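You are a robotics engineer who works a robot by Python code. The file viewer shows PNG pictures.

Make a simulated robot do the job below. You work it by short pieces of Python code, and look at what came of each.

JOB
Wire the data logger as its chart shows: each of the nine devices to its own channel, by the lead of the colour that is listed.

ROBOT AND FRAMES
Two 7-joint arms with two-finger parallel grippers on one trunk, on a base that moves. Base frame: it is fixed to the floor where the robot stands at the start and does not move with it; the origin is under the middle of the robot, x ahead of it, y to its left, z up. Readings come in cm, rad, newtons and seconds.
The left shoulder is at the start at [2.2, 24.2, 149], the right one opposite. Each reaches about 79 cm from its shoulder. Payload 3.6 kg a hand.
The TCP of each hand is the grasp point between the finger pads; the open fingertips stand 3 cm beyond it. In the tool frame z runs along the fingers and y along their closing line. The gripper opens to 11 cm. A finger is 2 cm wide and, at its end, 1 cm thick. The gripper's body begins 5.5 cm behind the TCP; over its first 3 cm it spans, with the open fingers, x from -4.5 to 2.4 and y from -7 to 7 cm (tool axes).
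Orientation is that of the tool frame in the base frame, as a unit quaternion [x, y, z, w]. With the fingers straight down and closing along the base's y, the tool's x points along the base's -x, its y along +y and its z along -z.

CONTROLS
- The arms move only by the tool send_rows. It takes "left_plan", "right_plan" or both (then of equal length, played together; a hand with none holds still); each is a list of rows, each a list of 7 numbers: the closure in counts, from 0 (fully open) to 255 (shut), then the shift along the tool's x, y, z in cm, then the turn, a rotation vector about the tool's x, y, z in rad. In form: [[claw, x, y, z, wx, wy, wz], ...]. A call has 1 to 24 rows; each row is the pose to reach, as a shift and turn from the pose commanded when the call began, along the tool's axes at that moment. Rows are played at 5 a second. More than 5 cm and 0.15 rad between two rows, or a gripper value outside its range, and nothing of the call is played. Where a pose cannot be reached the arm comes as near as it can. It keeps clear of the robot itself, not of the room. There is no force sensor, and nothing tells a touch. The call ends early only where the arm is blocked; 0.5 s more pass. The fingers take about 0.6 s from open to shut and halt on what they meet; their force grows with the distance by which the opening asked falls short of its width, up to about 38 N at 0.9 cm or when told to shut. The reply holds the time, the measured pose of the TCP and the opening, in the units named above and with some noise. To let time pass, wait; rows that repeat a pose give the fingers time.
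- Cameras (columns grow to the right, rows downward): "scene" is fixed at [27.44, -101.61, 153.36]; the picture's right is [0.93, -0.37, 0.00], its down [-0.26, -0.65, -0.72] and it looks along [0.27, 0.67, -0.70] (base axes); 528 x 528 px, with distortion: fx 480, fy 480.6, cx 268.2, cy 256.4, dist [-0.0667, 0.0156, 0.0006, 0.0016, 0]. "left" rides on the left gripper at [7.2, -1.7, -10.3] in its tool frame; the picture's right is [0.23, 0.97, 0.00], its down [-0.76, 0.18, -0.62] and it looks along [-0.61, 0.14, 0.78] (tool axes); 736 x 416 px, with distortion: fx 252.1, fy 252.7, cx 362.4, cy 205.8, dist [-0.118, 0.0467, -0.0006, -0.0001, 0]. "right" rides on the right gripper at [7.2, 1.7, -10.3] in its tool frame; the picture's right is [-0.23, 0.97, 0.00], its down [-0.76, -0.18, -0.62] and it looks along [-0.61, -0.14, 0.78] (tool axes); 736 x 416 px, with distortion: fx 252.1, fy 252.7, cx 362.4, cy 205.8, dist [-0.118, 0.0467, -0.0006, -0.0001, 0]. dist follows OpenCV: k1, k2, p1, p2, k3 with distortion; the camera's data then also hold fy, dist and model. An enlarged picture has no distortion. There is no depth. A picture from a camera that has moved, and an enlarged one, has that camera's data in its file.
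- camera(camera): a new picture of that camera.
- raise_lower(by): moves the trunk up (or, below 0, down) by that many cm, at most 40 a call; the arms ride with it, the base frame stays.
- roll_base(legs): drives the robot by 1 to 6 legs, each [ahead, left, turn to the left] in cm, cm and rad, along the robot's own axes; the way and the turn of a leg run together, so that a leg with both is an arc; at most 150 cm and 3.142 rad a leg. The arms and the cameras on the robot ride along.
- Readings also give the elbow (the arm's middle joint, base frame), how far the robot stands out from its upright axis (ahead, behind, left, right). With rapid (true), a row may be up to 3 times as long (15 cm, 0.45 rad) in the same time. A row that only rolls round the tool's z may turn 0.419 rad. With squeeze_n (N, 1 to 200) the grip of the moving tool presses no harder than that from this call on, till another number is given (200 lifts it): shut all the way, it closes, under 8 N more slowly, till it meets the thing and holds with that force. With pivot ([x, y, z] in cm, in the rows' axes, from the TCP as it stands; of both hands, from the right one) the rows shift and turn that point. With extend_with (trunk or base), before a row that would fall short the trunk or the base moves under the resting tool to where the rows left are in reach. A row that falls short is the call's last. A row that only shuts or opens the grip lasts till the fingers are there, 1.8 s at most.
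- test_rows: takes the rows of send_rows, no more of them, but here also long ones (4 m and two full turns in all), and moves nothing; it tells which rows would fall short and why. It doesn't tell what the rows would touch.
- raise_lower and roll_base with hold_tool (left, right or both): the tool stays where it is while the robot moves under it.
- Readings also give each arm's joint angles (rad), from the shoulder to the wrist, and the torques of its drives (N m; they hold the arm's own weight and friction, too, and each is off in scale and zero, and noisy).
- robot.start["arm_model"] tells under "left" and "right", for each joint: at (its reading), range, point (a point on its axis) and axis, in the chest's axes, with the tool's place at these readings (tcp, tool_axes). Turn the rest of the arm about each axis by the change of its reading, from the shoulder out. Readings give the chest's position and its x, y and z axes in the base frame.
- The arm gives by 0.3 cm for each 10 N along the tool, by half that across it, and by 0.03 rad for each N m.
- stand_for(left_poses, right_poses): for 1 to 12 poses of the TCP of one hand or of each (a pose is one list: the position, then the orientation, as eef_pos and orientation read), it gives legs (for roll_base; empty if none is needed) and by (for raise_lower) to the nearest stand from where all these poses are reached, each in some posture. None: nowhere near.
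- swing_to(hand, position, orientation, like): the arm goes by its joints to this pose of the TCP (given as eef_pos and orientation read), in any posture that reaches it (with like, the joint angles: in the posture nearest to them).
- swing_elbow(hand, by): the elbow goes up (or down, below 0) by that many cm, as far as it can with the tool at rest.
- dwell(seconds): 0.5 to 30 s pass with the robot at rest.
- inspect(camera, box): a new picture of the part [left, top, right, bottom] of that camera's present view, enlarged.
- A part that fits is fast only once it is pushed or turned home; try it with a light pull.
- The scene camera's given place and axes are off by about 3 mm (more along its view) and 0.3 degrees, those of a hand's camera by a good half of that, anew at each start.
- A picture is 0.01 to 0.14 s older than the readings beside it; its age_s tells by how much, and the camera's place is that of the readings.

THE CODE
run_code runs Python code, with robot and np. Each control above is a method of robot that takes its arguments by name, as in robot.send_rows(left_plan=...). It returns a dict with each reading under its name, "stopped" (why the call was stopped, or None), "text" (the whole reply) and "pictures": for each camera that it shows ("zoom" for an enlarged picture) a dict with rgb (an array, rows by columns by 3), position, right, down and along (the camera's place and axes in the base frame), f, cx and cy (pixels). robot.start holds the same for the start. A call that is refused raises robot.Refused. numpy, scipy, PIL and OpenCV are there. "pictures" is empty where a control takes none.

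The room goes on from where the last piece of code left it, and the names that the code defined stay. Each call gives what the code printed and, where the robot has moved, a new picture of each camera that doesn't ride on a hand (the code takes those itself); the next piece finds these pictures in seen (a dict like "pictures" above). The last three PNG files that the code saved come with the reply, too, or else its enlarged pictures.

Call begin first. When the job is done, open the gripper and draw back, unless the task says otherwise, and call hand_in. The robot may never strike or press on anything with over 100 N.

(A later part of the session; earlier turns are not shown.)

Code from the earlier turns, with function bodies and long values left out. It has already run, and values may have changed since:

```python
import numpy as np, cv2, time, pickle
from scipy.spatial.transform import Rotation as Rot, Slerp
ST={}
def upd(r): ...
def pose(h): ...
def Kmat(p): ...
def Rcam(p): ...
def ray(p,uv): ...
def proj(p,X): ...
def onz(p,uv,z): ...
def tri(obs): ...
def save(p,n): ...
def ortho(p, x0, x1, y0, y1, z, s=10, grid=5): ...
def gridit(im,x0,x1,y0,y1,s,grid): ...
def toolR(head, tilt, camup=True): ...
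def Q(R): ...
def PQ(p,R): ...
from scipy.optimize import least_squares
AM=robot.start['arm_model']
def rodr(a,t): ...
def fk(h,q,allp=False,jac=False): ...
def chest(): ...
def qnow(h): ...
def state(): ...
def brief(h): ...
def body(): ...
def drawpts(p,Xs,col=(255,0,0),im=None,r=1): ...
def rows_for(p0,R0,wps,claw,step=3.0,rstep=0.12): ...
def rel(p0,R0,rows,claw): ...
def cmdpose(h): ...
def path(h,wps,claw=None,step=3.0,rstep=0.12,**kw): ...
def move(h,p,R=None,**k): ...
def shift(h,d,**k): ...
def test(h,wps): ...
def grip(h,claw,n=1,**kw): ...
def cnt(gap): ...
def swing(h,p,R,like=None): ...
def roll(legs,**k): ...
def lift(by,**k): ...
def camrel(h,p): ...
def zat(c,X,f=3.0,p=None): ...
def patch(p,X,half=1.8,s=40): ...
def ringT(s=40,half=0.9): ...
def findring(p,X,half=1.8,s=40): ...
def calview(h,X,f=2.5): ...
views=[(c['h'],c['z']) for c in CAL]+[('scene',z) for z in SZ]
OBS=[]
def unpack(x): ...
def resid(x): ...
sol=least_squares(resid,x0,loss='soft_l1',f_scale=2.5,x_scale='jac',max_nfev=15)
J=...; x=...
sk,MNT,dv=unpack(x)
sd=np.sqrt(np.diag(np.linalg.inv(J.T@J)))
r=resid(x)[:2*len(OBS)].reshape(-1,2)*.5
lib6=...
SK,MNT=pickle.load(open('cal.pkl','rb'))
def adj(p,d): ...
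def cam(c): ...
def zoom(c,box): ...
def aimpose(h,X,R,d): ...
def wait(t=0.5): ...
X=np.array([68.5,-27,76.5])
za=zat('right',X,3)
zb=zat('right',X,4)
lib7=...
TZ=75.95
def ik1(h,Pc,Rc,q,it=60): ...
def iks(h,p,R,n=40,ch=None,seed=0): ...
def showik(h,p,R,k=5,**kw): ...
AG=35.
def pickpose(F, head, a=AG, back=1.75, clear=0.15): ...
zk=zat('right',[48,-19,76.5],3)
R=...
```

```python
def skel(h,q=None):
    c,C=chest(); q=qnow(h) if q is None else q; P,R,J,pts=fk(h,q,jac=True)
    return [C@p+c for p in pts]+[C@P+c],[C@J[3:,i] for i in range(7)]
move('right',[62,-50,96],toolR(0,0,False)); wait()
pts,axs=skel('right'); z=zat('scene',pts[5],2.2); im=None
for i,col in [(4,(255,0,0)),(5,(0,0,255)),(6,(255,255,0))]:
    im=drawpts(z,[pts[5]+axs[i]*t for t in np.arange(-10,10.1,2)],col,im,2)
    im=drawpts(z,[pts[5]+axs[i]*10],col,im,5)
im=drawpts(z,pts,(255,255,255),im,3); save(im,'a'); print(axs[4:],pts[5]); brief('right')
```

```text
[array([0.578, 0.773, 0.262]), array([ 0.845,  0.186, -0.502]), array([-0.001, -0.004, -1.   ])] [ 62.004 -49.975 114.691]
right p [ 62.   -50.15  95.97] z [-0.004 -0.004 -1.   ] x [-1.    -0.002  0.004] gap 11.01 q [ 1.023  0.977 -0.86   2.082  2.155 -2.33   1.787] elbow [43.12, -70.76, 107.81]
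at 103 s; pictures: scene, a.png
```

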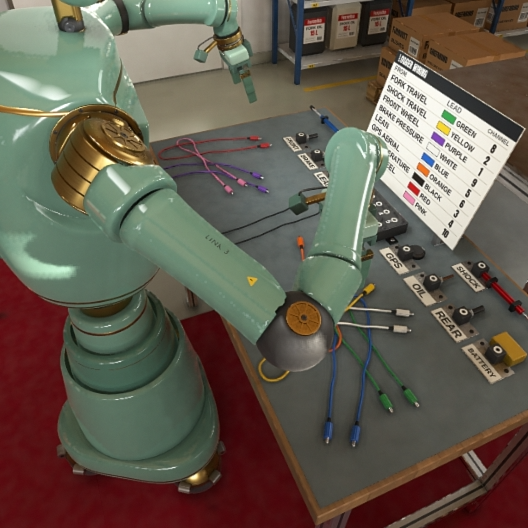

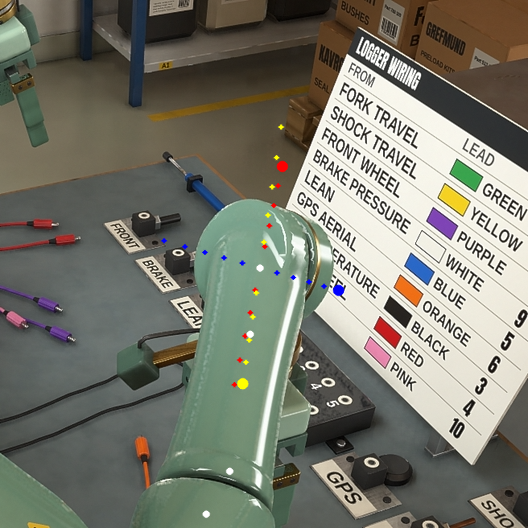

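```python
lib8=r'''
from scipy.optimize import minimize
from scipy.ndimage import map_coordinates
PARTS=[[(0.9,0.12),(0.72,0.24),(0,0.24)],[(0,0.635),(-2.6,0.635)],[(-2.6,0.39),(-3.6,0.27)]]
_th=np.linspace(0,2*np.pi,20,endpoint=False)
def hulls(p,F,d):
    d=d/np.linalg.norm(d); a=np.cross(d,[0.3,0.5,0.81]); a/=np.linalg.norm(a); b=np.cross(d,a)
    ring=np.outer(np.cos(_th),a)+np.outer(np.sin(_th),b); H=[]
    for part in PARTS:
        u=proj(p,np.vstack([F+s*d+r*ring for s,r in part])).astype(np.float32)
        H.append(cv2.convexHull(u)[:,0,:])
    return H
def silh(p,F,d,n=(24,70,20)):
    H=hulls(p,F,d); P=[];N=[];W=[]
    for i,h in enumerate(H):
        hh=np.vstack([h,h[:1]]).astype(float); seg=np.diff(hh,axis=0); L=np.linalg.norm(seg,axis=1)+1e-9; cs=np.r_[0,np.cumsum(L)]
        t=(np.arange(n[i])+.5)/n[i]*cs[-1]; k=np.clip(np.searchsorted(cs,t)-1,0,len(L)-1)
        pt=hh[k]+seg[k]*((t-cs[k])/L[k])[:,None]; nr=np.stack([seg[k,1],-seg[k,0]],1)/L[k][:,None]
        ok=np.ones(len(pt),bool)
        for j,g in enumerate(H):
            if j==i: continue
            e=np.roll(g,-1,0)-g; cr=e[None,:,0]*(pt[:,None,1]-g[None,:,1])-e[None,:,1]*(pt[:,None,0]-g[None,:,0])
            ok&=~((cr>=0).all(1)|(cr<=0).all(1))
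        P.append(pt[ok]);N.append(nr[ok]);W.append(np.full(ok.sum(),i))
    return np.vstack(P),np.vstack(N),np.concatenate(W)
def feat(p):
    g=np.sqrt(p['rgb'].astype(np.float32)/255+0.01); m=g.mean(2,keepdims=True)
    return np.concatenate([m,2.0*(g-m)],2)
def edgefit(ps,par,x0,sig,use=None,levels=((0.45,3.0),(0.2,1.6),(0.08,1.0)),prior=0.3):
    # par(x)->(F,d) ; ps: pictures; iterated search along the outline's normals
    x=np.array(x0,float); sig=np.array(sig,float); fs=[feat(p) for p in ps]
    for rng,bl in levels:
        Fs=[cv2.GaussianBlur(f,(0,0),bl) for f in fs]
        for rep in range(2):
            F,d=par(x); T=[]
            for p,f in zip(ps,Fs):
                P,N,W=silh(p,F,d); sc=p['f']/max(3.,(F-p['position'])@p['along'])
                # point on the axis that carries each outline point
                ss=np.linspace(-3.6,0.9,46); ax=proj(p,F+np.outer(ss,d)); s=ss[np.argmin(((P[:,None]-ax[None])**2).sum(2),1)]
                if use is not None:
                    k=(s>=use[0])&(s<=use[1]); P,N,W,s=P[k],N[k],W[k],s[k]
                ts=np.arange(-60,60.1,0.5)*max(1,rng*sc*2.5/60)
                S=P[:,None]+ts[None,:,None]*N[:,None]
                v=np.stack([map_coordinates(f[:,:,c],[S[...,1],S[...,0]],order=1,mode='nearest') for c in range(f.shape[2])],2)
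                g=np.linalg.norm(np.gradient(v,axis=1),axis=2)/(ts[1]-ts[0])*bl
                g=np.tanh(g/0.06)
                Jn=[]
                for i in range(len(x)):
                    x2=x.copy(); x2[i]+=sig[i]*1e-2; F2,d2=par(x2)
                    Jn.append((((proj(p,F2+np.outer(s,d2))-proj(p,F+np.outer(s,d)))*N).sum(1))/1e-2)
                T.append((g,ts,np.array(Jn).T,sc))
            def score(U):
                tot=0
                for g,ts,Jn,sc in T:
                    o=(U@Jn.T-ts[0])/(ts[1]-ts[0]); o=np.clip(o,0,len(ts)-1.001); i0=o.astype(int); fr=o-i0; ii=np.arange(g.shape[0])[None]
                    tot=tot+(g[ii,i0]*(1-fr)+g[ii,i0+1]*fr).mean(1)
                return tot/len(T)-prior*0.01*((U+(x-x0)/sig)**2).sum(1)
            mv=np.max([np.abs(t[2]).max(0)/t[3] for t in T],0)+1e-6   # cm of outline per sigma
            w=np.minimum(rng/mv,1.5); rg=np.random.default_rng(rep); u=np.zeros(len(x))
            for k in (1,.5,.25,.12,.05):
                U=u+rg.normal(size=(500,len(x)))*w*k*.6; U[0]=u; sc_=score(U); u=U[sc_.argmax()]
            x=x+u*sig
    return x,float(sc_.max())
def hv(head,el=0.): 
    a,e=np.radians(head),np.radians(el); return np.array([np.cos(a)*np.cos(e),np.sin(a)*np.cos(e),np.sin(e)])
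def overlay(p,F,d,im=None,col=(0,255,255)):
    im=np.ascontiguousarray(p['rgb']).copy() if im is None else im
    P,N,W=silh(p,F,d,(16,40,12))
    for u in P: cv2.circle(im,(int(u[0]*16),int(u[1]*16)),14,col,-1,cv2.LINE_AA,4)
    return im
def crop(im,u,w=300,h=300):
    H,W=im.shape[:2]; x=int(np.clip(u[0]-w/2,0,W-w)); y=int(np.clip(u[1]-h/2,0,H-h)); return im[y:y+h,x:x+w]
def fitflat(ps,F0,head0,z=None,**k):
    z=TZ+0.63 if z is None else z
    def par(x):
        d=hv(x[2]); return np.array([x[0],x[1],z])+1.3*d,d
    c=np.array(F0[:2])-1.3*hv(head0)[:2]
    x,s=edgefit(ps,par,[c[0],c[1],head0],[.4,.4,8],**k); F,d=par(x); return F,x[2],s
'''
open('lib8.py','w').write(lib8); exec(lib8)
t0=time.time(); F,hd,s=fitflat([zk],[45.8,-21.9],185); print(F,hd,s,time.time()-t0)
o1=crop(overlay(zk,F,hv(hd)),proj(zk,F-1.3*hv(hd)))
Fo,ho,s=fitflat([za,zb],[66.4,-25.3],70); print(Fo,ho,s)
save(np.hstack([o1]+[crop(overlay(z,Fo,hv(ho)),proj(z,Fo-1.3*hv(ho))) for z in(za,zb)]),'a')
p,R=pickpose(F,hd); print(p)
print(test('right',[([56,-28,93],toolR(0,-20,False)),(p+[0,0,5],R),(p,R)]))
```

```text
[ 45.737 -22.018  76.58 ] 189.37391134545774 0.4164665279437806 0.11521172523498535
[ 66.567 -25.268  76.58 ] 72.34162142675466 0.5600725631248575
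[ 49.322 -21.426  78.64 ]
every row is in reach
at 103 s; pictures: scene, a.png
```

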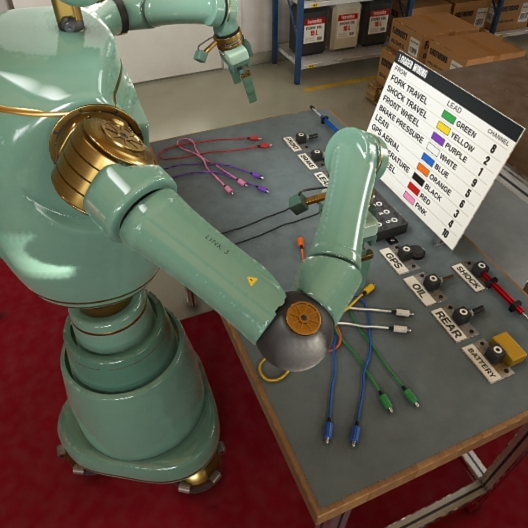

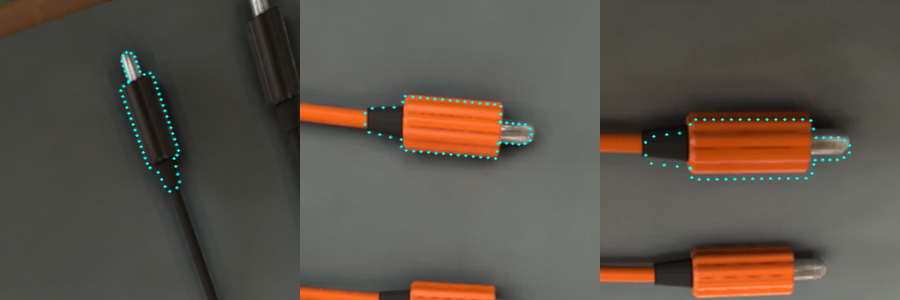

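```python
ok=path('right',[([56,-28,93],toolR(0,-20,False)),(p+[0,0,8],R),(p+[0,0,3],R)],claw=cnt(3.2)); wait(); brief('right')
z=zat('right',F,3.5); F2,hd2,s=fitflat([z],F,hd); print(F2,hd2,s)
save(overlay(z,F2,hv(hd2)),'a'); save(cam('right'),'b')
```

```text
right p [ 49.47 -21.49  81.51] z [-0.808 -0.13  -0.574] x [-0.566 -0.094  0.819] gap 3.22 q [ 1.047  0.019 -1.487  1.162  2.665 -2.416  1.988] elbow [51.68, -43.86, 99.3]
[ 45.722 -22.037  76.58 ] 189.02507176493057 0.3609449985677892
at 107 s; pictures: scene, a.png, b.png
```

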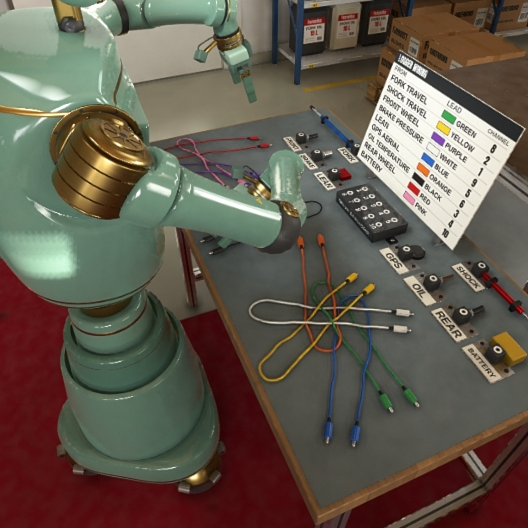

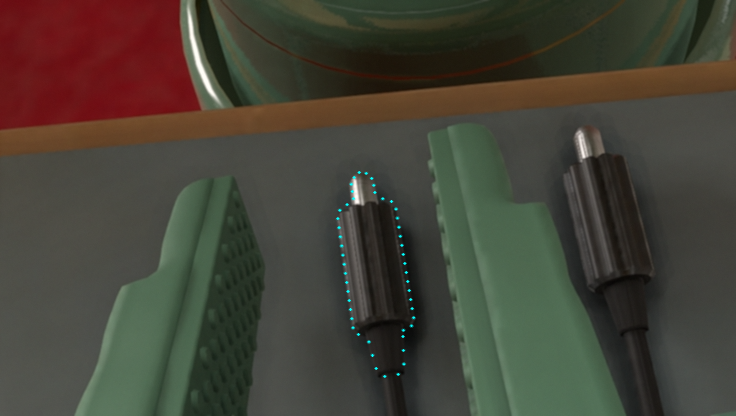

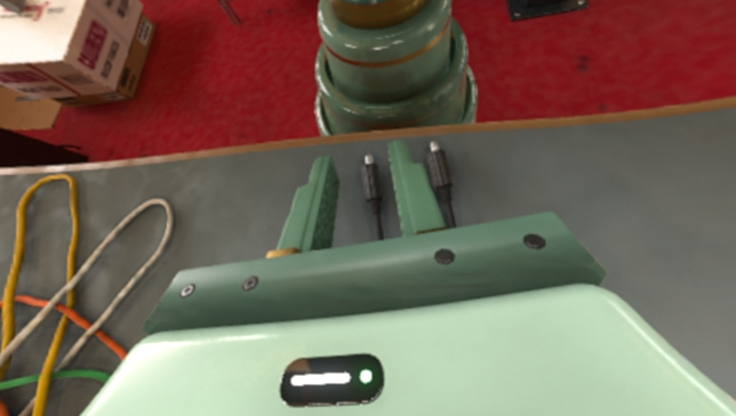

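```python
p,R=pickpose(F2,hd2,back=1.5,clear=0.08)
move('right',p+[0,0,0.8],R,step=1.5); wait(); print(pose('right')[0]-p)
move('right',p,R,step=0.5); wait(); print(pose('right')[0]-p)
z0=zat('right',F,4)
print(grip('right',255)); wait(); brief('right')
z1=zat('right',F,4)
shift('right',[0,0,3],step=1.5); wait(); brief('right')
z2=zat('right',F+[0,0,3],4)
save(np.hstack([crop(z['rgb'],(368,208),400,416) for z in (z0,z1,z2)]),'a')
```

```text
[ 0.076 -0.194  0.72 ]
[-0.004 -0.074 -0.1  ]
1.15
right p [ 49.11 -21.57  78.46] z [-0.812 -0.127 -0.57 ] x [-0.563 -0.087  0.822] gap 1.15 q [ 0.976 -0.017 -1.447  1.051  2.576 -2.433  1.922] elbow [50.29, -42.82, 98.01]
right p [ 49.1  -21.63  81.41] z [-0.811 -0.123 -0.572] x [-0.566 -0.084  0.82 ] gap 1.15 q [ 1.037  0.03  -1.48   1.178  2.656 -2.407  1.995] elbow [51.67, -44.13, 99.25]
at 112 s; pictures: scene, a.png
```

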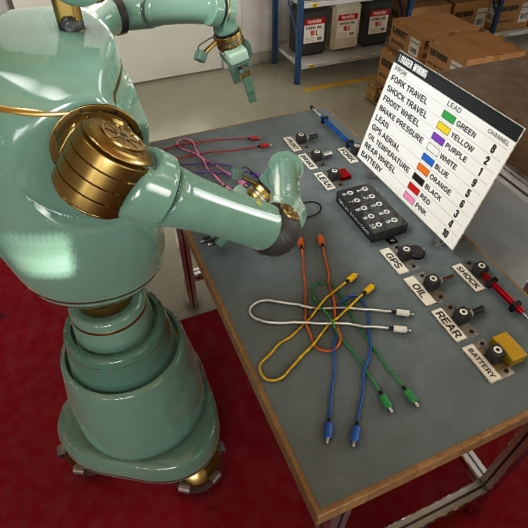

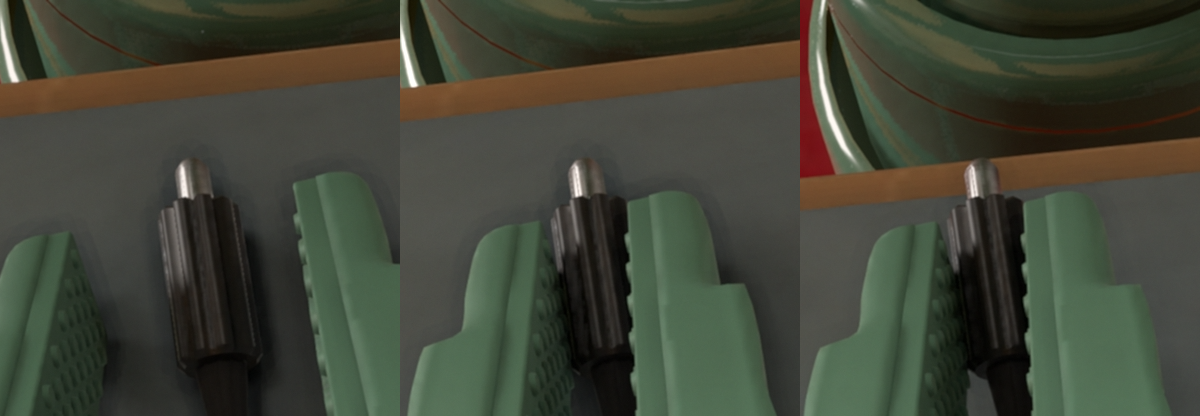

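```python
Pg,Rg=p,R
Ft=Rg.T@(F2-Pg); dt=Rg.T@hv(hd2); print(Ft,dt)
Ri=toolR(5,35,False)
wps=[([54,-23,88],toolR(189,40,True)),([64,-28,91],toolR(5,5,False)),([70,-30,88],Ri)]
print(test('right',wps))
path('right',wps); brief('right')
X=pose('right')[0]+pose('right')[1]@Ft
Rl=toolR(-80,35,False); pl=aimpose('left',X,Rl,27); print(pl,test('left',[(pl,Rl)]))
```

```text
[ 0.311 -0.     3.913] [0.574 0.    0.819]
every row is in reach
right p [ 70.13 -30.12  88.  ] z [ 0.574  0.05  -0.817] x [-0.814 -0.07  -0.576] gap 1.14 q [ 0.862  0.431 -1.105  1.948  0.913 -1.89   1.674] elbow [47.16, -56.89, 97.41]
[ 68.87  -18.394  92.829] every row is in reach
at 116 s; pictures: scene
```

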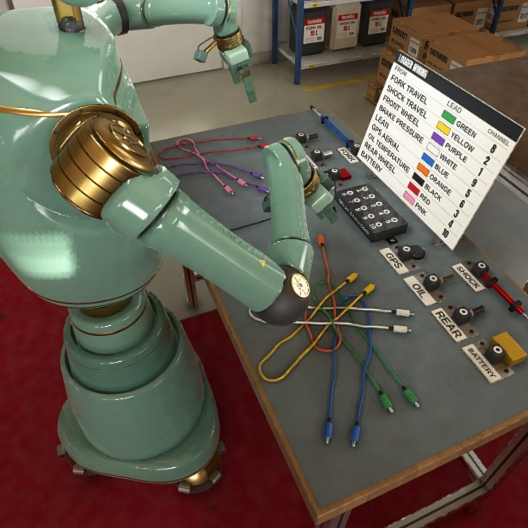

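```python
Rl=toolR(-95,40,False); pl=aimpose('left',X,Rl,32); print(pl,test('left',[(pl,Rl)]))
move('left',pl,Rl); wait(); brief('left')
zl=zat('left',X,6); zr=zat('right',X,5)
Ph,Rh=cmdpose('right')
def par(x):
    a=x[3]; return Ph+Rh@x[:3], Rh@np.array([np.sin(np.radians(a)),np.sin(np.radians(x[4])),np.cos(np.radians(a))])
x,s=edgefit([zl,zr],par,np.r_[Ft,35,0],[.2,.1,.2,4,2],use=(-0.8,1)); print(x,s)
Fw,dw=par(x)
save(np.hstack([crop(overlay(z,Fw,dw),proj(z,Fw),500,416) for z in (zl,zr)]),'a'); save(np.vstack([cam('left')['rgb'],cam('right')['rgb']]),'b')
```

```text
[ 71.894 -12.666  93.682] every row is in reach
left p [ 71.86 -12.68  93.9 ] z [-0.056 -0.642 -0.764] x [ 0.065  0.762 -0.645] gap 11.0 q [ 1.063  0.572 -0.92   1.557  2.042 -1.604 -0.436] elbow [50.48, 17.29, 103.49]
[ 0.581 -0.253  4.01  33.591  2.755] 0.40683471653562747
at 120 s; pictures: scene, a.png, b.png
```

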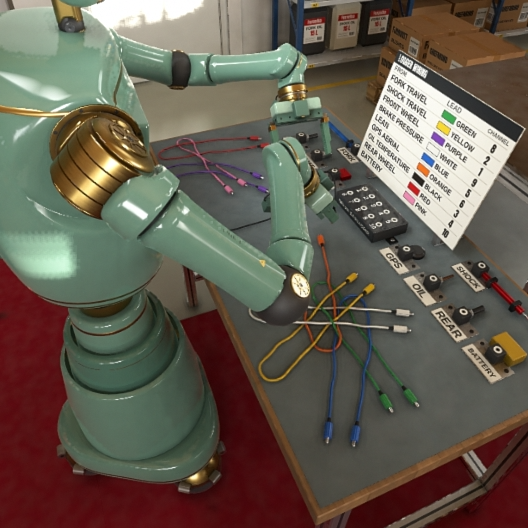

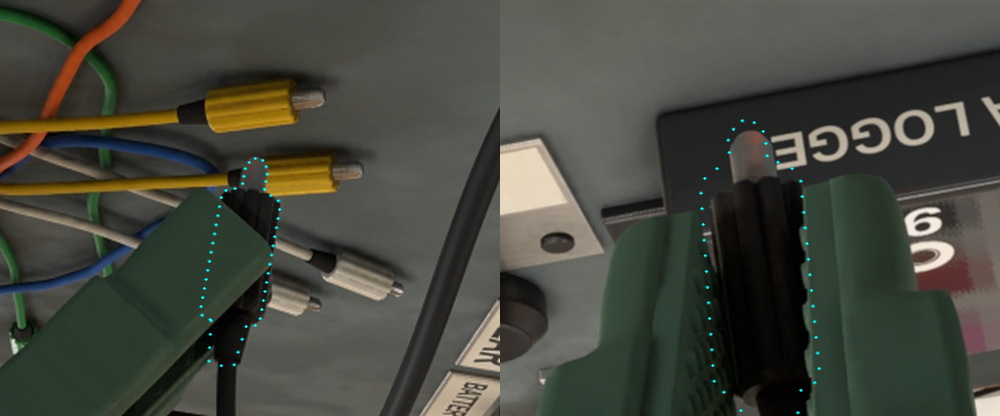

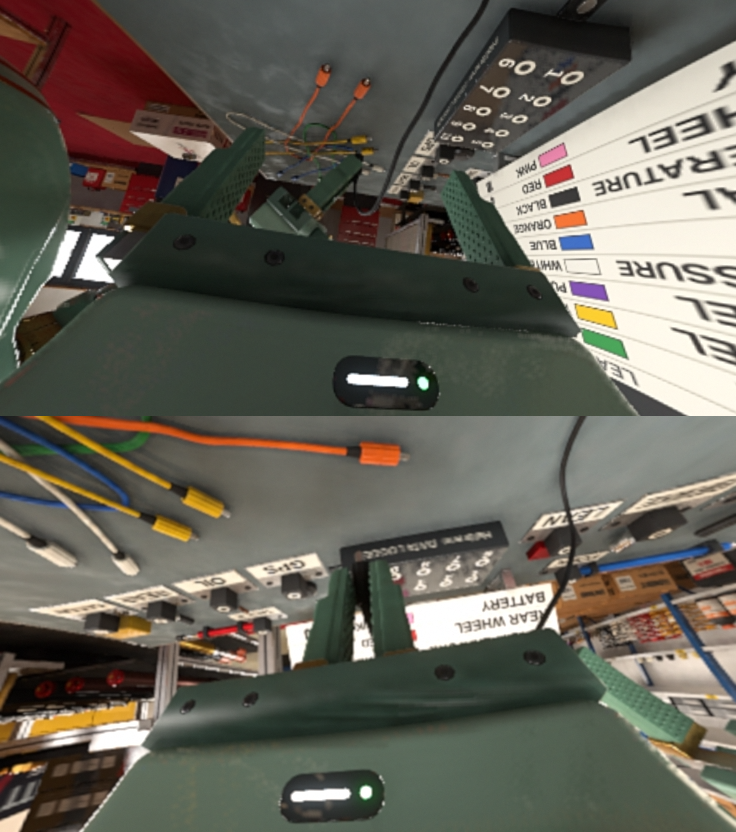

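```python
lib9=r'''
TC={}
for _h,_s in(('right',1),('left',-1)):
    _M=np.array([[-0.2268*_s,0.9739,0],[-0.7623,-0.1775*_s,-0.6224],[-0.6062,-0.1412*_s,0.7827]])
    TC[_h]=adj(dict(position=np.array([7.24,1.72*_s,-10.32]),right=_M[0],down=_M[1],along=_M[2]),MNT[_h])
def toolcam(p,h):
    q=dict(p); q.update({k:TC[h][k] for k in('position','right','down','along')}); return q
def tool_of(p,h):
    R=Rcam(p).T@Rcam(TC[h]); return p['position']-R@TC[h]['position'],R
RAD=[0.8,0.45]
def ringedges(p,X,w=0.13):
    g=p['rgb'].astype(np.float32).min(2); th=np.linspace(0,2*np.pi,72,endpoint=False); out=[]
    for j,(r0,sg) in enumerate(((RAD[0],-1),(RAD[1],1))):
        rs=r0+np.linspace(-w,w,41)
        P=np.stack([X[0]+np.outer(np.cos(th),rs),X[1]+np.outer(np.sin(th),rs),np.full((72,41),X[2])],2)
        u=proj(p,P.reshape(-1,3)); v=map_coordinates(g,[u[:,1],u[:,0]],order=1,mode='nearest').reshape(72,41)
        a,b=v[:,:5].mean(1),v[:,-5:].mean(1); wh=a if sg<0 else b
        for i in range(72):
            if (b[i]-a[i])*sg<35 or wh[i]<0.75*np.percentile(wh,80): continue
            m=(a[i]+b[i])/2; s=np.sign(v[i]-m); k=np.where(s[:-1]*s[1:]<0)[0]
            if len(k)!=1: continue
            k=k[0]; r=rs[k]+(rs[1]-rs[0])*(m-v[i,k])/(v[i,k+1]-v[i,k])
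            out.append((j,*proj(p,[X[0]+r*np.cos(th[i]),X[1]+r*np.sin(th[i]),X[2]])))
    return np.array(out)
def ring3d(p,X,fixz=False,search=1.8):
    uv,sc,Y=findring(p,X,half=search)
    if uv is None: return None,0,None
    for it in range(2):
        E=ringedges(p,Y)
        if len(E)<40: return None,0,None
        o=p['position']; V=np.c_[(E[:,1]-p['cx'])/p['f'],(E[:,2]-p['cy'])/p['f'],np.ones(len(E))]@Rcam(p); j=E[:,0].astype(int)
        def res(x):
            z=X[2] if fixz else x[2]
            Pp=o+V*((z-o[2])/V[:,2])[:,None]; d=Pp[:,:2]-x[:2]; r=np.linalg.norm(d,axis=1); n=np.c_[d/r[:,None],0*r]
            k=np.linalg.norm(proj(p,Pp+0.01*n)-E[:,1:],axis=1)/0.01
            if fixz: return (r-np.where(j==0,x[2],x[3]))*k
            return (r-np.array(RAD)[j])*k-np.where(j==0,1,-1)*x[3]
        s=least_squares(res,np.r_[Y[:2],RAD] if fixz else np.r_[Y,0],loss='soft_l1',f_scale=0.3)
        Y=np.r_[s.x[:2],X[2]] if fixz else s.x[:3]
    return Y,len(E),(s.x[2:] if fixz else float(np.median(np.abs(s.fun))))
'''
open('lib9.py','w').write(lib9); exec(lib9)
rr=[]
for vi in (1,2,5,14,15,17,9,11,20):
    h,z=views[vi]; pz=adj(z,MNT[h]+dv[vi]); o=[]
    for v,k,uv in OBS:
        if v==vi:
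            Y,n,r=ring3d(pz,SK[k],True)
            if Y is not None: o.append(r)
    o=np.array(o); print(vi,o.mean(0),o.std(0),o.mean())
print(tool_of(zr,'right'),pose('right'))
```

```text
1 [0.774 0.429] [0.003 0.004] 0.6017792861756572
2 [0.78  0.428] [0.009 0.006] 0.6036465916820256
5 [0.778 0.43 ] [0.006 0.006] 0.603671761912292
14 [0.769 0.434] [0.003 0.003] 0.6018952150588003
15 [0.767 0.435] [0.002 0.004] 0.601267531112962
17 [0.77  0.436] [0.003 0.004] 0.6032298023423855
9 [0.788 0.424] [0.007 0.008] 0.6059580315670056
11 [0.778 0.424] [0.007 0.006] 0.6010362813448376
20 [0.776 0.424] [0.006 0.009] 0.600154978793913
(array([ 70.107, -30.179,  87.984]), array([[-0.817, -0.083,  0.571],
       [-0.069,  0.997,  0.047],
       [-0.573, -0.   , -0.82 ]])) (array([ 70.15, -30.15,  87.96]), array([[-0.817, -0.086,  0.571],
       [-0.07 ,  0.996,  0.049],
       [-0.573,  0.   , -0.82 ]]))
at 120 s; pictures: none, as the robot has not moved
```

```python
lib10=r'''
RAD=[0.775,0.429]
HELD={}
def dvec(a,b=0.): 
    v=np.array([np.sin(np.radians(a)),np.sin(np.radians(b)),np.cos(np.radians(a))]); return v/np.linalg.norm(v)
def inhand(h,z,F0=None,a=None):
    # fit across the view ray only; keep the plug's offset across its own axis
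    F0=HELD[h]['F'] if F0 is None else F0; a=HELD[h]['a'] if a is None else a; d=dvec(a)
    pt=toolcam(z,h)
    def par(x): return F0+d*x[0]+np.array([0,x[1],0]), dvec(a,x[2])
    x,s=edgefit([pt],par,[0,0,0],[.15,.08,1.0],use=(-0.35,1),levels=((0.2,2.5),(0.1,1.5),(0.05,1.0)))
    return par(x)[0],par(x)[1],s
def inspose(h,X,head,up):
    # tool pose that puts the pin's tip 'up' cm over X
    R=toolR(head,HELD[h]['a'],False); return np.array(X)+[0,0,0.9+up]-R@HELD[h]['F'],R
'''
open('lib10.py','w').write(lib10); exec(lib10)
HELD['right']=dict(F=Ft.copy(),a=35.)
move('left',[66,8,98],toolR(-60,25,False))
p,R=inspose('right',SK['OIL'],5,1.5)
path('right',[(p+[-3,0,3],R),(p,R)]); wait(); brief('right')
z=zat('right',SK['OIL']+[0,0,1.3],5)
Fh,dh,s=inhand('right',z); Y,n,r=ring3d(z,SK['OIL']); Pt,Rt=tool_of(z,'right')
print('inhand',Fh,dh,s,'ring',Y,n,r,'map',SK['OIL']); tip=Pt+Rt@(Fh+0.9*dh); print('tip-ring',tip-Y, 'tool-cmd',Pt-p)
save(overlay(toolcam(z,'right'),Fh,dh),'a'); zs=zat('scene',SK['OIL']+[0,0,2],6); save(overlay(zs,Pt+Rt@Fh,Rt@dh),'b')
```

```text
right p [ 84.79 -49.67  84.58] z [ 0.574  0.048 -0.817] x [-0.814 -0.073 -0.576] gap 1.15 q [ 0.97   0.639 -0.944  1.347  1.011 -1.176  0.846] elbow [47.64, -63.07, 101.88]
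inhand [0.428 0.04  4.08 ] [ 0.573 -0.036  0.819] 0.378213813290494 ring [ 86.75  -49.42   78.912] 101 0.3148111114025184 map [ 86.775 -49.374  78.843]
tip-ring [-0.053 -0.176  1.335] tool-cmd [-0.098 -0.227  0.098]
at 125 s; pictures: scene, a.png, b.png
```

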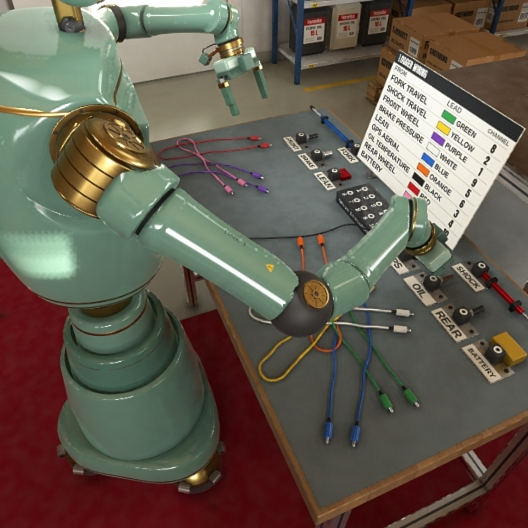

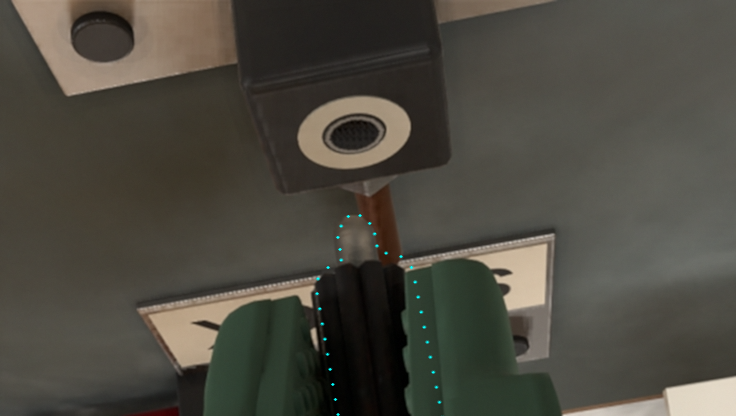

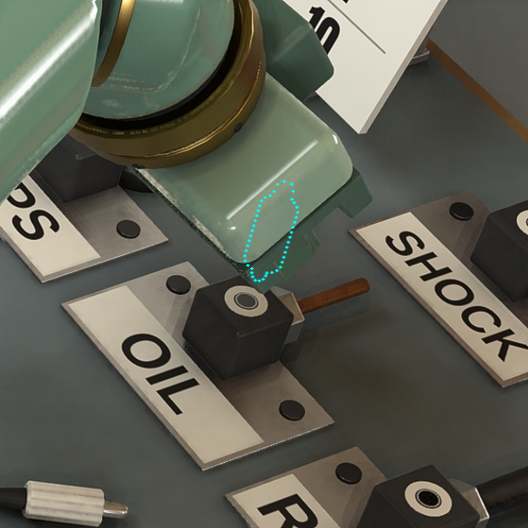

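```python
def fingerpts(y):
    e=[[x,y,3] for x in np.linspace(-1,1,11)]+[[sx,y,zz] for sx in(-1,1) for zz in np.linspace(0.6,3,13)]
    return np.array(e)
Pa,Ra=tool_of(zr,'right')
big=dict(zl); k=3; u=proj(zl,Pa+Ra@Ft); x0,y0=int(u[0]-120),int(u[1]-60)
big['rgb']=cv2.resize(zl['rgb'][y0:y0+200,x0:x0+200],None,fx=k,fy=k,interpolation=cv2.INTER_CUBIC); big['f']=zl['f']*k; big['cx']=(zl['cx']-x0+.5)*k-.5; big['cy']=(zl['cy']-y0+.5)*k-.5
im=drawpts(big,Pa+fingerpts(0.57)@Ra.T,(255,0,0),None,1.5); im=drawpts(big,Pa+fingerpts(1.57)@Ra.T,(255,255,0),im,1.5)
im=overlay(big,Pa+Ra@Fh,Ra@dvec(35),im); 
tz=toolcam(z,'right'); im2=drawpts(tz,fingerpts(0.57),(255,0,0)); im2=drawpts(tz,fingerpts(-0.57),(255,0,0),im2)
save(im,'a'); save(im2,'b')
```

```text
at 125 s; pictures: a.png, b.png
```

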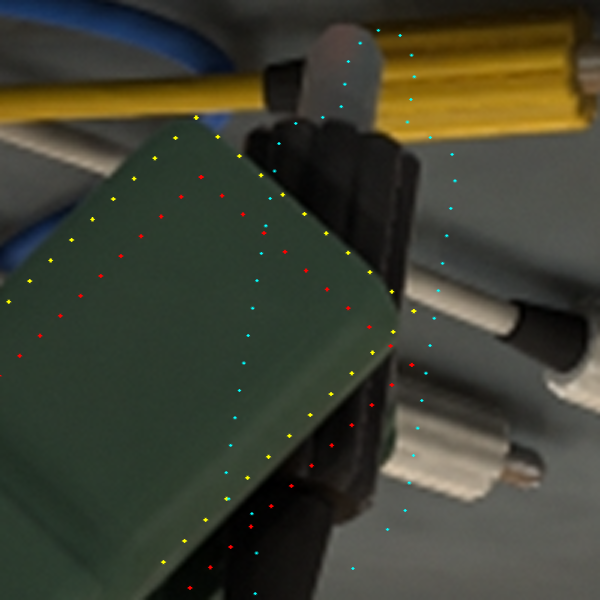

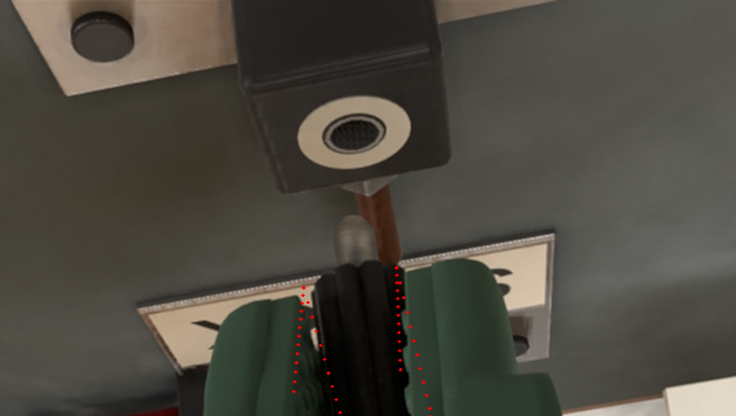

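```python
lib11=r'''
def inhand(h,z,F0=None,a=None):
    F0=HELD[h]['F'] if F0 is None else F0; a=HELD[h]['a'] if a is None else a; d=dvec(a)
    pt=toolcam(z,h)
    def par(x): return F0+d*x[0]+np.array([0,x[1],0]), d
    x,s=edgefit([pt],par,[0,0],[.15,.08],use=(-0.2,1),levels=((0.2,2.5),(0.1,1.5),(0.05,1.0)))
    return par(x)[0],d,s
def measure(h,k,refit=False,pr=True):
    wait(0.5); P,R=pose(h); tip=P+R@(HELD[h]['F']+0.9*dvec(HELD[h]['a']))
    z=zat(h,(tip+SK[k])/2,5.5)
    if refit:
        Fh,dh,s=inhand(h,z); HELD[h]['F']=Fh
        if pr: print('inhand',Fh,round(s,2))
    Pt,Rt=tool_of(z,h); tip=Pt+Rt@(HELD[h]['F']+0.9*dvec(HELD[h]['a']))
    Y,n,r=ring3d(z,SK[k],search=1.4)
    if pr: print('tip-map',tip-SK[k],'tip-ring',None if Y is None else tip-Y,n,r if r is None else round(r,2),'tool-cmd',Pt-cmdpose(h)[0])
    im=overlay(toolcam(z,h),HELD[h]['F'],dvec(HELD[h]['a']))
    return z,tip,Y,crop(im,(368,208),330,330)
'''
open('lib11.py','w').write(lib11); exec(lib11)
tv=np.array([np.cos(np.radians(35)),0,-np.sin(np.radians(35))])
HELD['right']['F']=Fh+0.14*tv-0.07*dvec(35)
ims=[]
z,tip,Y,im=measure('right','OIL',True); ims.append(im)
shift('right',Y+[0,0,0.8]-tip,step=1)
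z,tip,Y,im=measure('right','OIL'); ims.append(im)
shift('right',Y+[0,0,0.25]-tip,step=1)
z,tip,Y,im=measure('right','OIL'); ims.append(im)
save(np.hstack(ims),'a')
```

```text
inhand [0.439 0.038 3.852] 0.36
tip-map [-0.221 -0.181  1.582] tip-ring [-0.188 -0.147  1.512] 96 0.33 tool-cmd [-0.098 -0.204  0.098]
tip-map [ 0.042 -0.014  0.803] tip-ring [-0.62   0.037  1.275] 88 0.25 tool-cmd [-0.02  -0.174  0.032]
tip-map [ 0.738 -0.021  0.185] tip-ring [-0.333  0.051  0.666] 62 0.22 tool-cmd [ 0.044 -0.146  0.433]
at 128 s; pictures: scene, a.png
```

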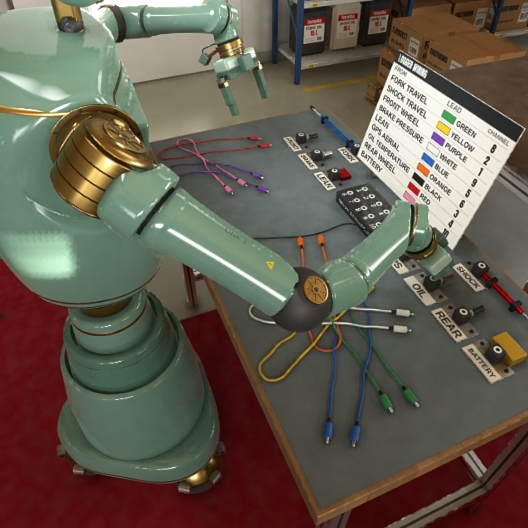

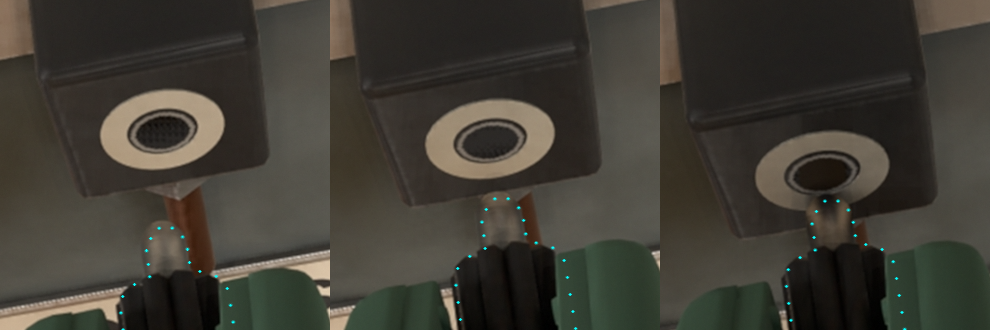

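```python
ztouch=z; tiptouch=tip
p,R=inspose('right',SK['OIL'],5,1.2)
shift('right',[0,0,1.5],step=1); move('right',p,R,step=1); wait()
z=zat('right',SK['OIL']+[0,0,.7],5.5)
for zz in (z,ztouch):
    uv,sc,Y=findring(zz,SK['OIL']); E=ringedges(zz,Y); print(Y,sc,(E[:,0]==0).sum(),(E[:,0]==1).sum())
    print(ring3d(zz,SK['OIL'],True))
im=np.ascontiguousarray(z['rgb']).copy(); uv,sc,Y=findring(z,SK['OIL'])
im=cv2.resize(crop(im,uv,240,200),None,fx=3,fy=3,interpolation=cv2.INTER_CUBIC); o=np.array([int(np.clip(uv[0]-120,0,736-240)),int(np.clip(uv[1]-100,0,216))])
for j,u,v in ringedges(z,Y): cv2.circle(im,(int((u-o[0]+.5)*3),int((v-o[1]+.5)*3)),1,(255,0,0),-1)
save(im,'a')
```

```text
[ 86.688 -49.393  78.843] 0.8604587316513062 72 16
(array([ 86.684, -49.386,  78.843]), 85, array([0.763, 0.424]))
[ 87.113 -49.422  78.843] 0.7845063209533691 57 6
(array([ 87.105, -49.418,  78.843]), 62, array([0.781, 0.354]))
at 130 s; pictures: scene, a.png
```

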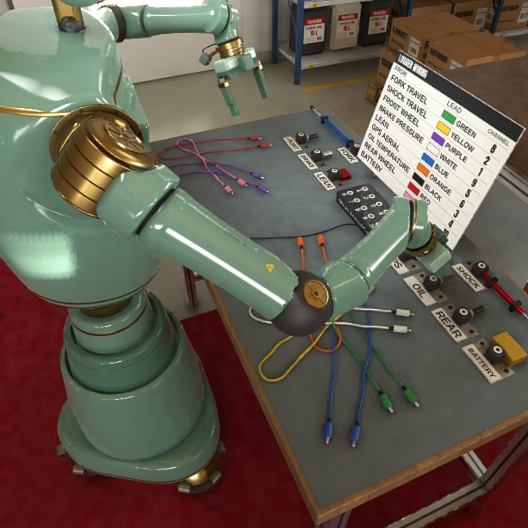

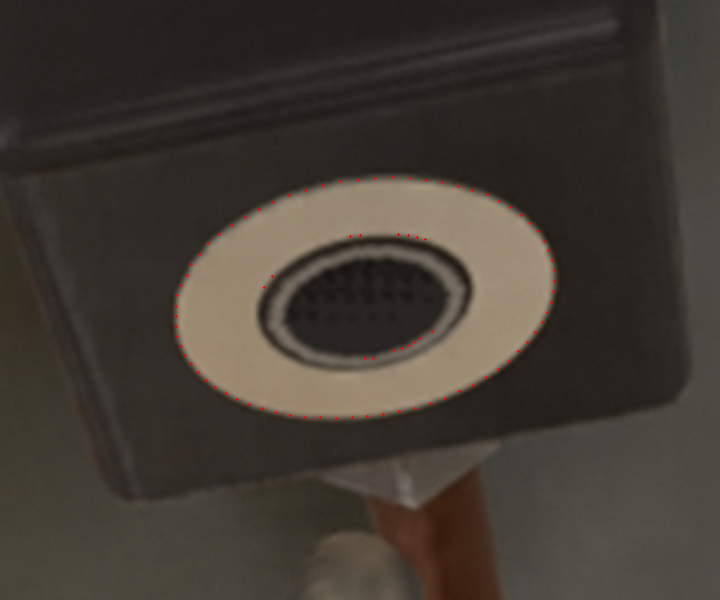

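```python
lib12=r'''
RADO=0.767
def ring3d(p,X,search=1.4,extra=()):
    uv,sc,Y=findring(p,X,half=search)
    if uv is None or sc<0.45: return None,0,None
    for it in range(2):
        E=ringedges(p,Y)
        if len(E)<20: return None,0,None
        E=E[E[:,0]==0]
        if len(E)<25: return None,0,None
        o=p['position']; V=np.c_[(E[:,1]-p['cx'])/p['f'],(E[:,2]-p['cy'])/p['f'],np.ones(len(E))]@Rcam(p)
        def res(x):
            Pp=o+V*((x[2]-o[2])/V[:,2])[:,None]; d=Pp[:,:2]-x[:2]; r=np.linalg.norm(d,axis=1); n=np.c_[d/r[:,None],0*r]
            k=np.linalg.norm(proj(p,Pp+0.01*n)-E[:,1:],axis=1)/0.01
            e=(r-x[3])*k/0.3; e=np.sign(e)*np.sqrt(2*(np.sqrt(1+e*e)-1))
            return np.r_[e,(x[:3]-X)/0.09,(x[3]-RADO)/0.005]
        s=least_squares(res,np.r_[Y,RADO]); Y=s.x[:3]
    return Y,len(E),float(s.x[3]*1000)
'''
open('lib12.py','w').write(lib12); exec(lib12)
HELD['right']['F']=np.array([0.489,0.025,3.933]); ims=[]
z,tip,Y,im=measure('right','OIL'); ims.append(im)
shift('right',Y+[0,0,0.7]-tip,step=1)
z,tip,Y,im=measure('right','OIL'); ims.append(im)
d=Y+[0,0,0.2]-tip; assert np.abs(d[:2]).max()<0.3
shift('right',d,step=1)
z,tip,Y,im=measure('right','OIL'); ims.append(im)
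save(np.hstack(ims),'a')
```

```text
tip-map [ 0.008 -0.2    1.026] tip-ring [ 0.034 -0.179  1.067] 72 766.8 tool-cmd [-0.015 -0.176 -0.086]
tip-map [ 0.046 -0.055  0.564] tip-ring [ 0.053 -0.039  0.679] 72 762.96 tool-cmd [ 0.058 -0.215 -0.181]
tip-map [-0.037 -0.075  0.233] tip-ring [-0.031  0.011  0.257] 63 766.34 tool-cmd [ 0.024 -0.276 -0.034]
at 132 s; pictures: scene, a.png
```

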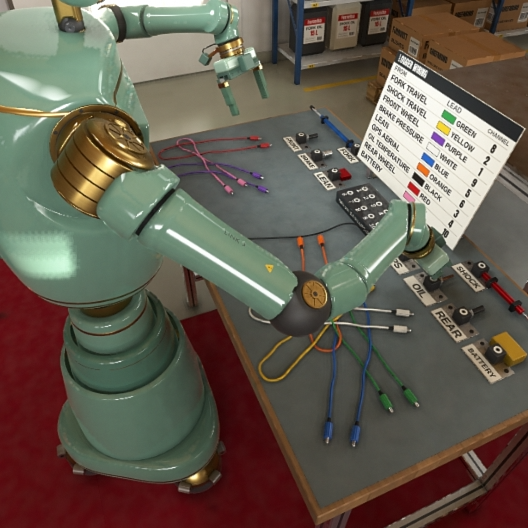

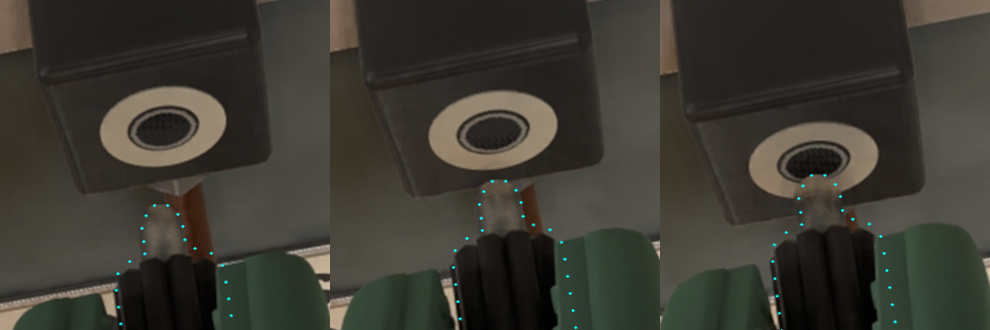

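```python
ims=[]
for dz in (0.55,0.35,0.3):
    shift('right',[0,0,-dz],step=0.3)
    z,tip,Y,im=measure('right','OIL'); ims.append(im); print(ST['right_joint torques'],ST['right_finger_gap'])
save(np.hstack(ims),'a')
```

```text
tip-map [ 0.118 -0.091 -0.196] tip-ring [ 0.077  0.036 -0.218] 52 765.17 tool-cmd [ 0.16  -0.273  0.079]
[11.1, 2.6, 5.54, 5.53, 0.33, 0.15, 0.05] 1.14
tip-map [ 0.073 -0.126 -0.436] tip-ring [ 0.096  0.038 -0.401] 50 766.73 tool-cmd [ 0.102 -0.311  0.184]
[10.12, 2.13, 4.64, 5.28, 0.46, 0.01, 0.05] 1.14
tip-map [ 0.141  0.015 -0.478] tip-ring [ 0.081  0.036 -0.499] 38 764.33 tool-cmd [ 0.161 -0.173  0.437]
[8.48, 2.04, 3.48, 4.31, 0.65, -0.19, 0.06] 1.17
at 135 s; pictures: scene, a.png
```

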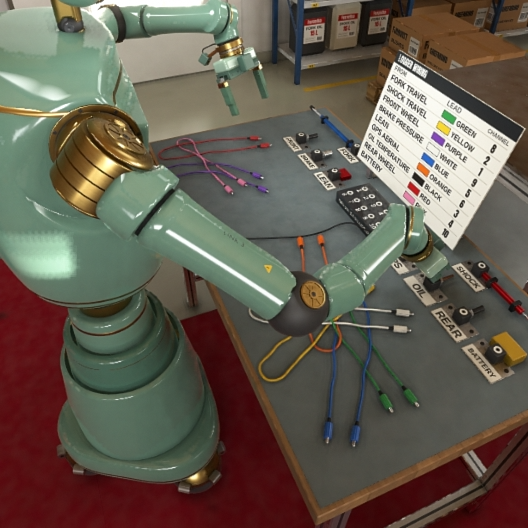

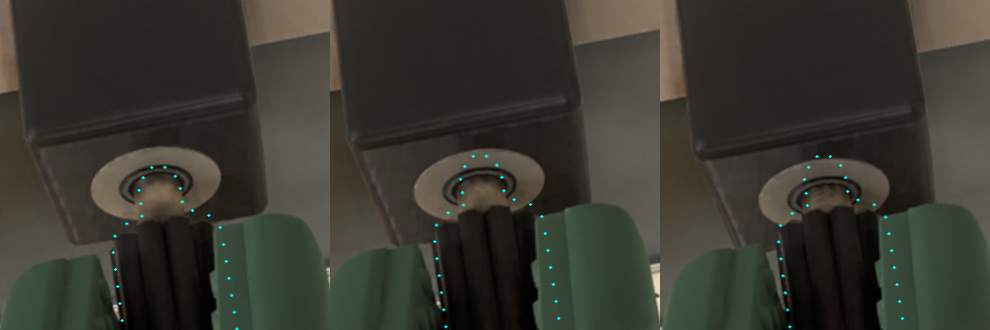

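```python
ims=[]
for dz in (0.25,0.25,0.25):
    shift('right',[0,0,-dz],step=0.3)
    z,tip,Y,im=measure('right','OIL'); ims.append(im); print(ST['right_joint torques'],ST['right_finger_gap'])
    if tip[2]-SK['OIL'][2]<-0.85: break
save(np.hstack(ims),'a')
```

```text
tip-map [ 0.045 -0.065 -0.566] tip-ring None 0 None tool-cmd [ 0.058 -0.252  0.597]
[6.76, 1.99, 2.42, 3.06, 0.79, -0.43, 0.01] 1.17
tip-map [ 0.144  0.016 -0.947] tip-ring None 0 None tool-cmd [ 0.158 -0.176  0.466]
[8.11, 1.46, 3.4, 3.76, 0.75, -0.26, 0.01] 1.17
at 138 s; pictures: scene, a.png
```

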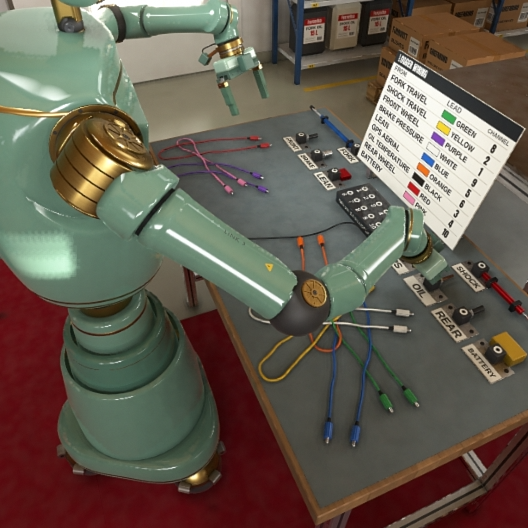

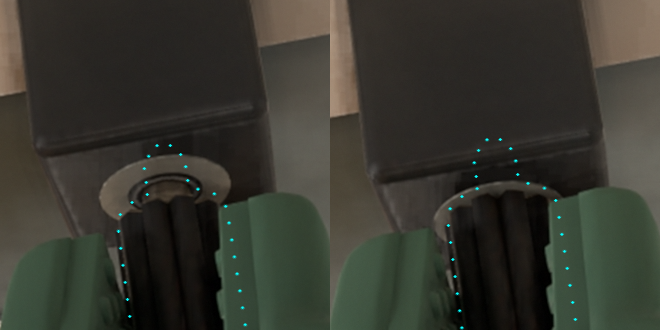

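```python
ims=[]
for dz in (-0.15,0.6,0.2):
    shift('right',[0,0,dz],step=0.3)
    z,tip,Y,im=measure('right','OIL'); ims.append(im); print(ST['right_joint torques'],ST['right_finger_gap'])
save(np.hstack(ims),'a')
```

```text
tip-map [ 0.144  0.017 -0.941] tip-ring None 0 None tool-cmd [ 0.152 -0.176  0.619]
[7.32, 1.38, 2.94, 3.58, 0.82, -0.33, 0.03] 1.17
tip-map [ 0.043  0.068 -0.993] tip-ring None 0 None tool-cmd [ 0.094 -0.122 -0.014]
[12.28, 2.46, 6.19, 6.19, 0.17, 0.25, 0.04] 1.17
tip-map [ 0.04  0.12 -0.98] tip-ring None 0 None tool-cmd [ 0.102 -0.079 -0.197]
[13.48, 2.55, 6.89, 6.59, 0.06, 0.4, 0.04] 1.17
at 141 s; pictures: scene, a.png
```

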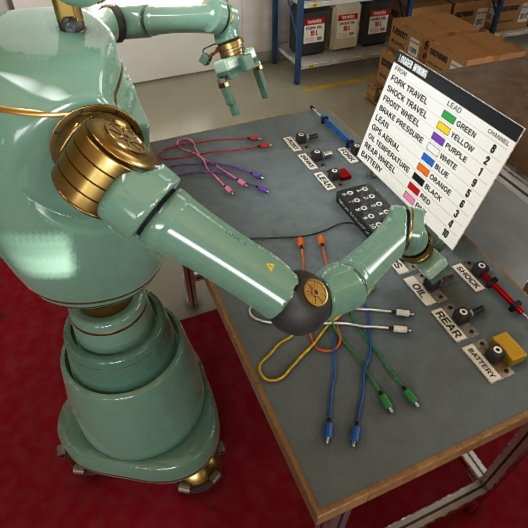

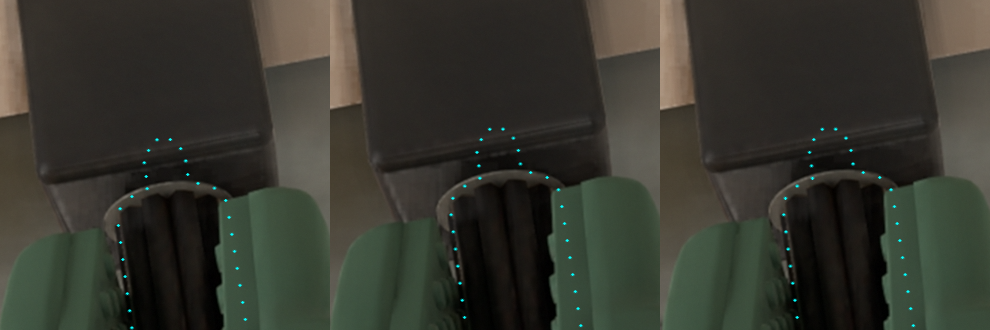

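```python
shift('right',[0,0,-0.2]); print(grip('right',cnt(2.4)))
P,R=cmdpose('right'); move('right',P-4*R[:,2],step=1.5); wait()
z=zat('right',SK['OIL']+[0,0,2],3); save(z,'a')
move('right',P-10*R[:,2]+[-3,-5,3]); 
move('right',[62,-62,97],toolR(20,25,False)); wait()
save(cam('right'),'b')
```

```text
2.41
at 146 s; pictures: scene, a.png, b.png
```

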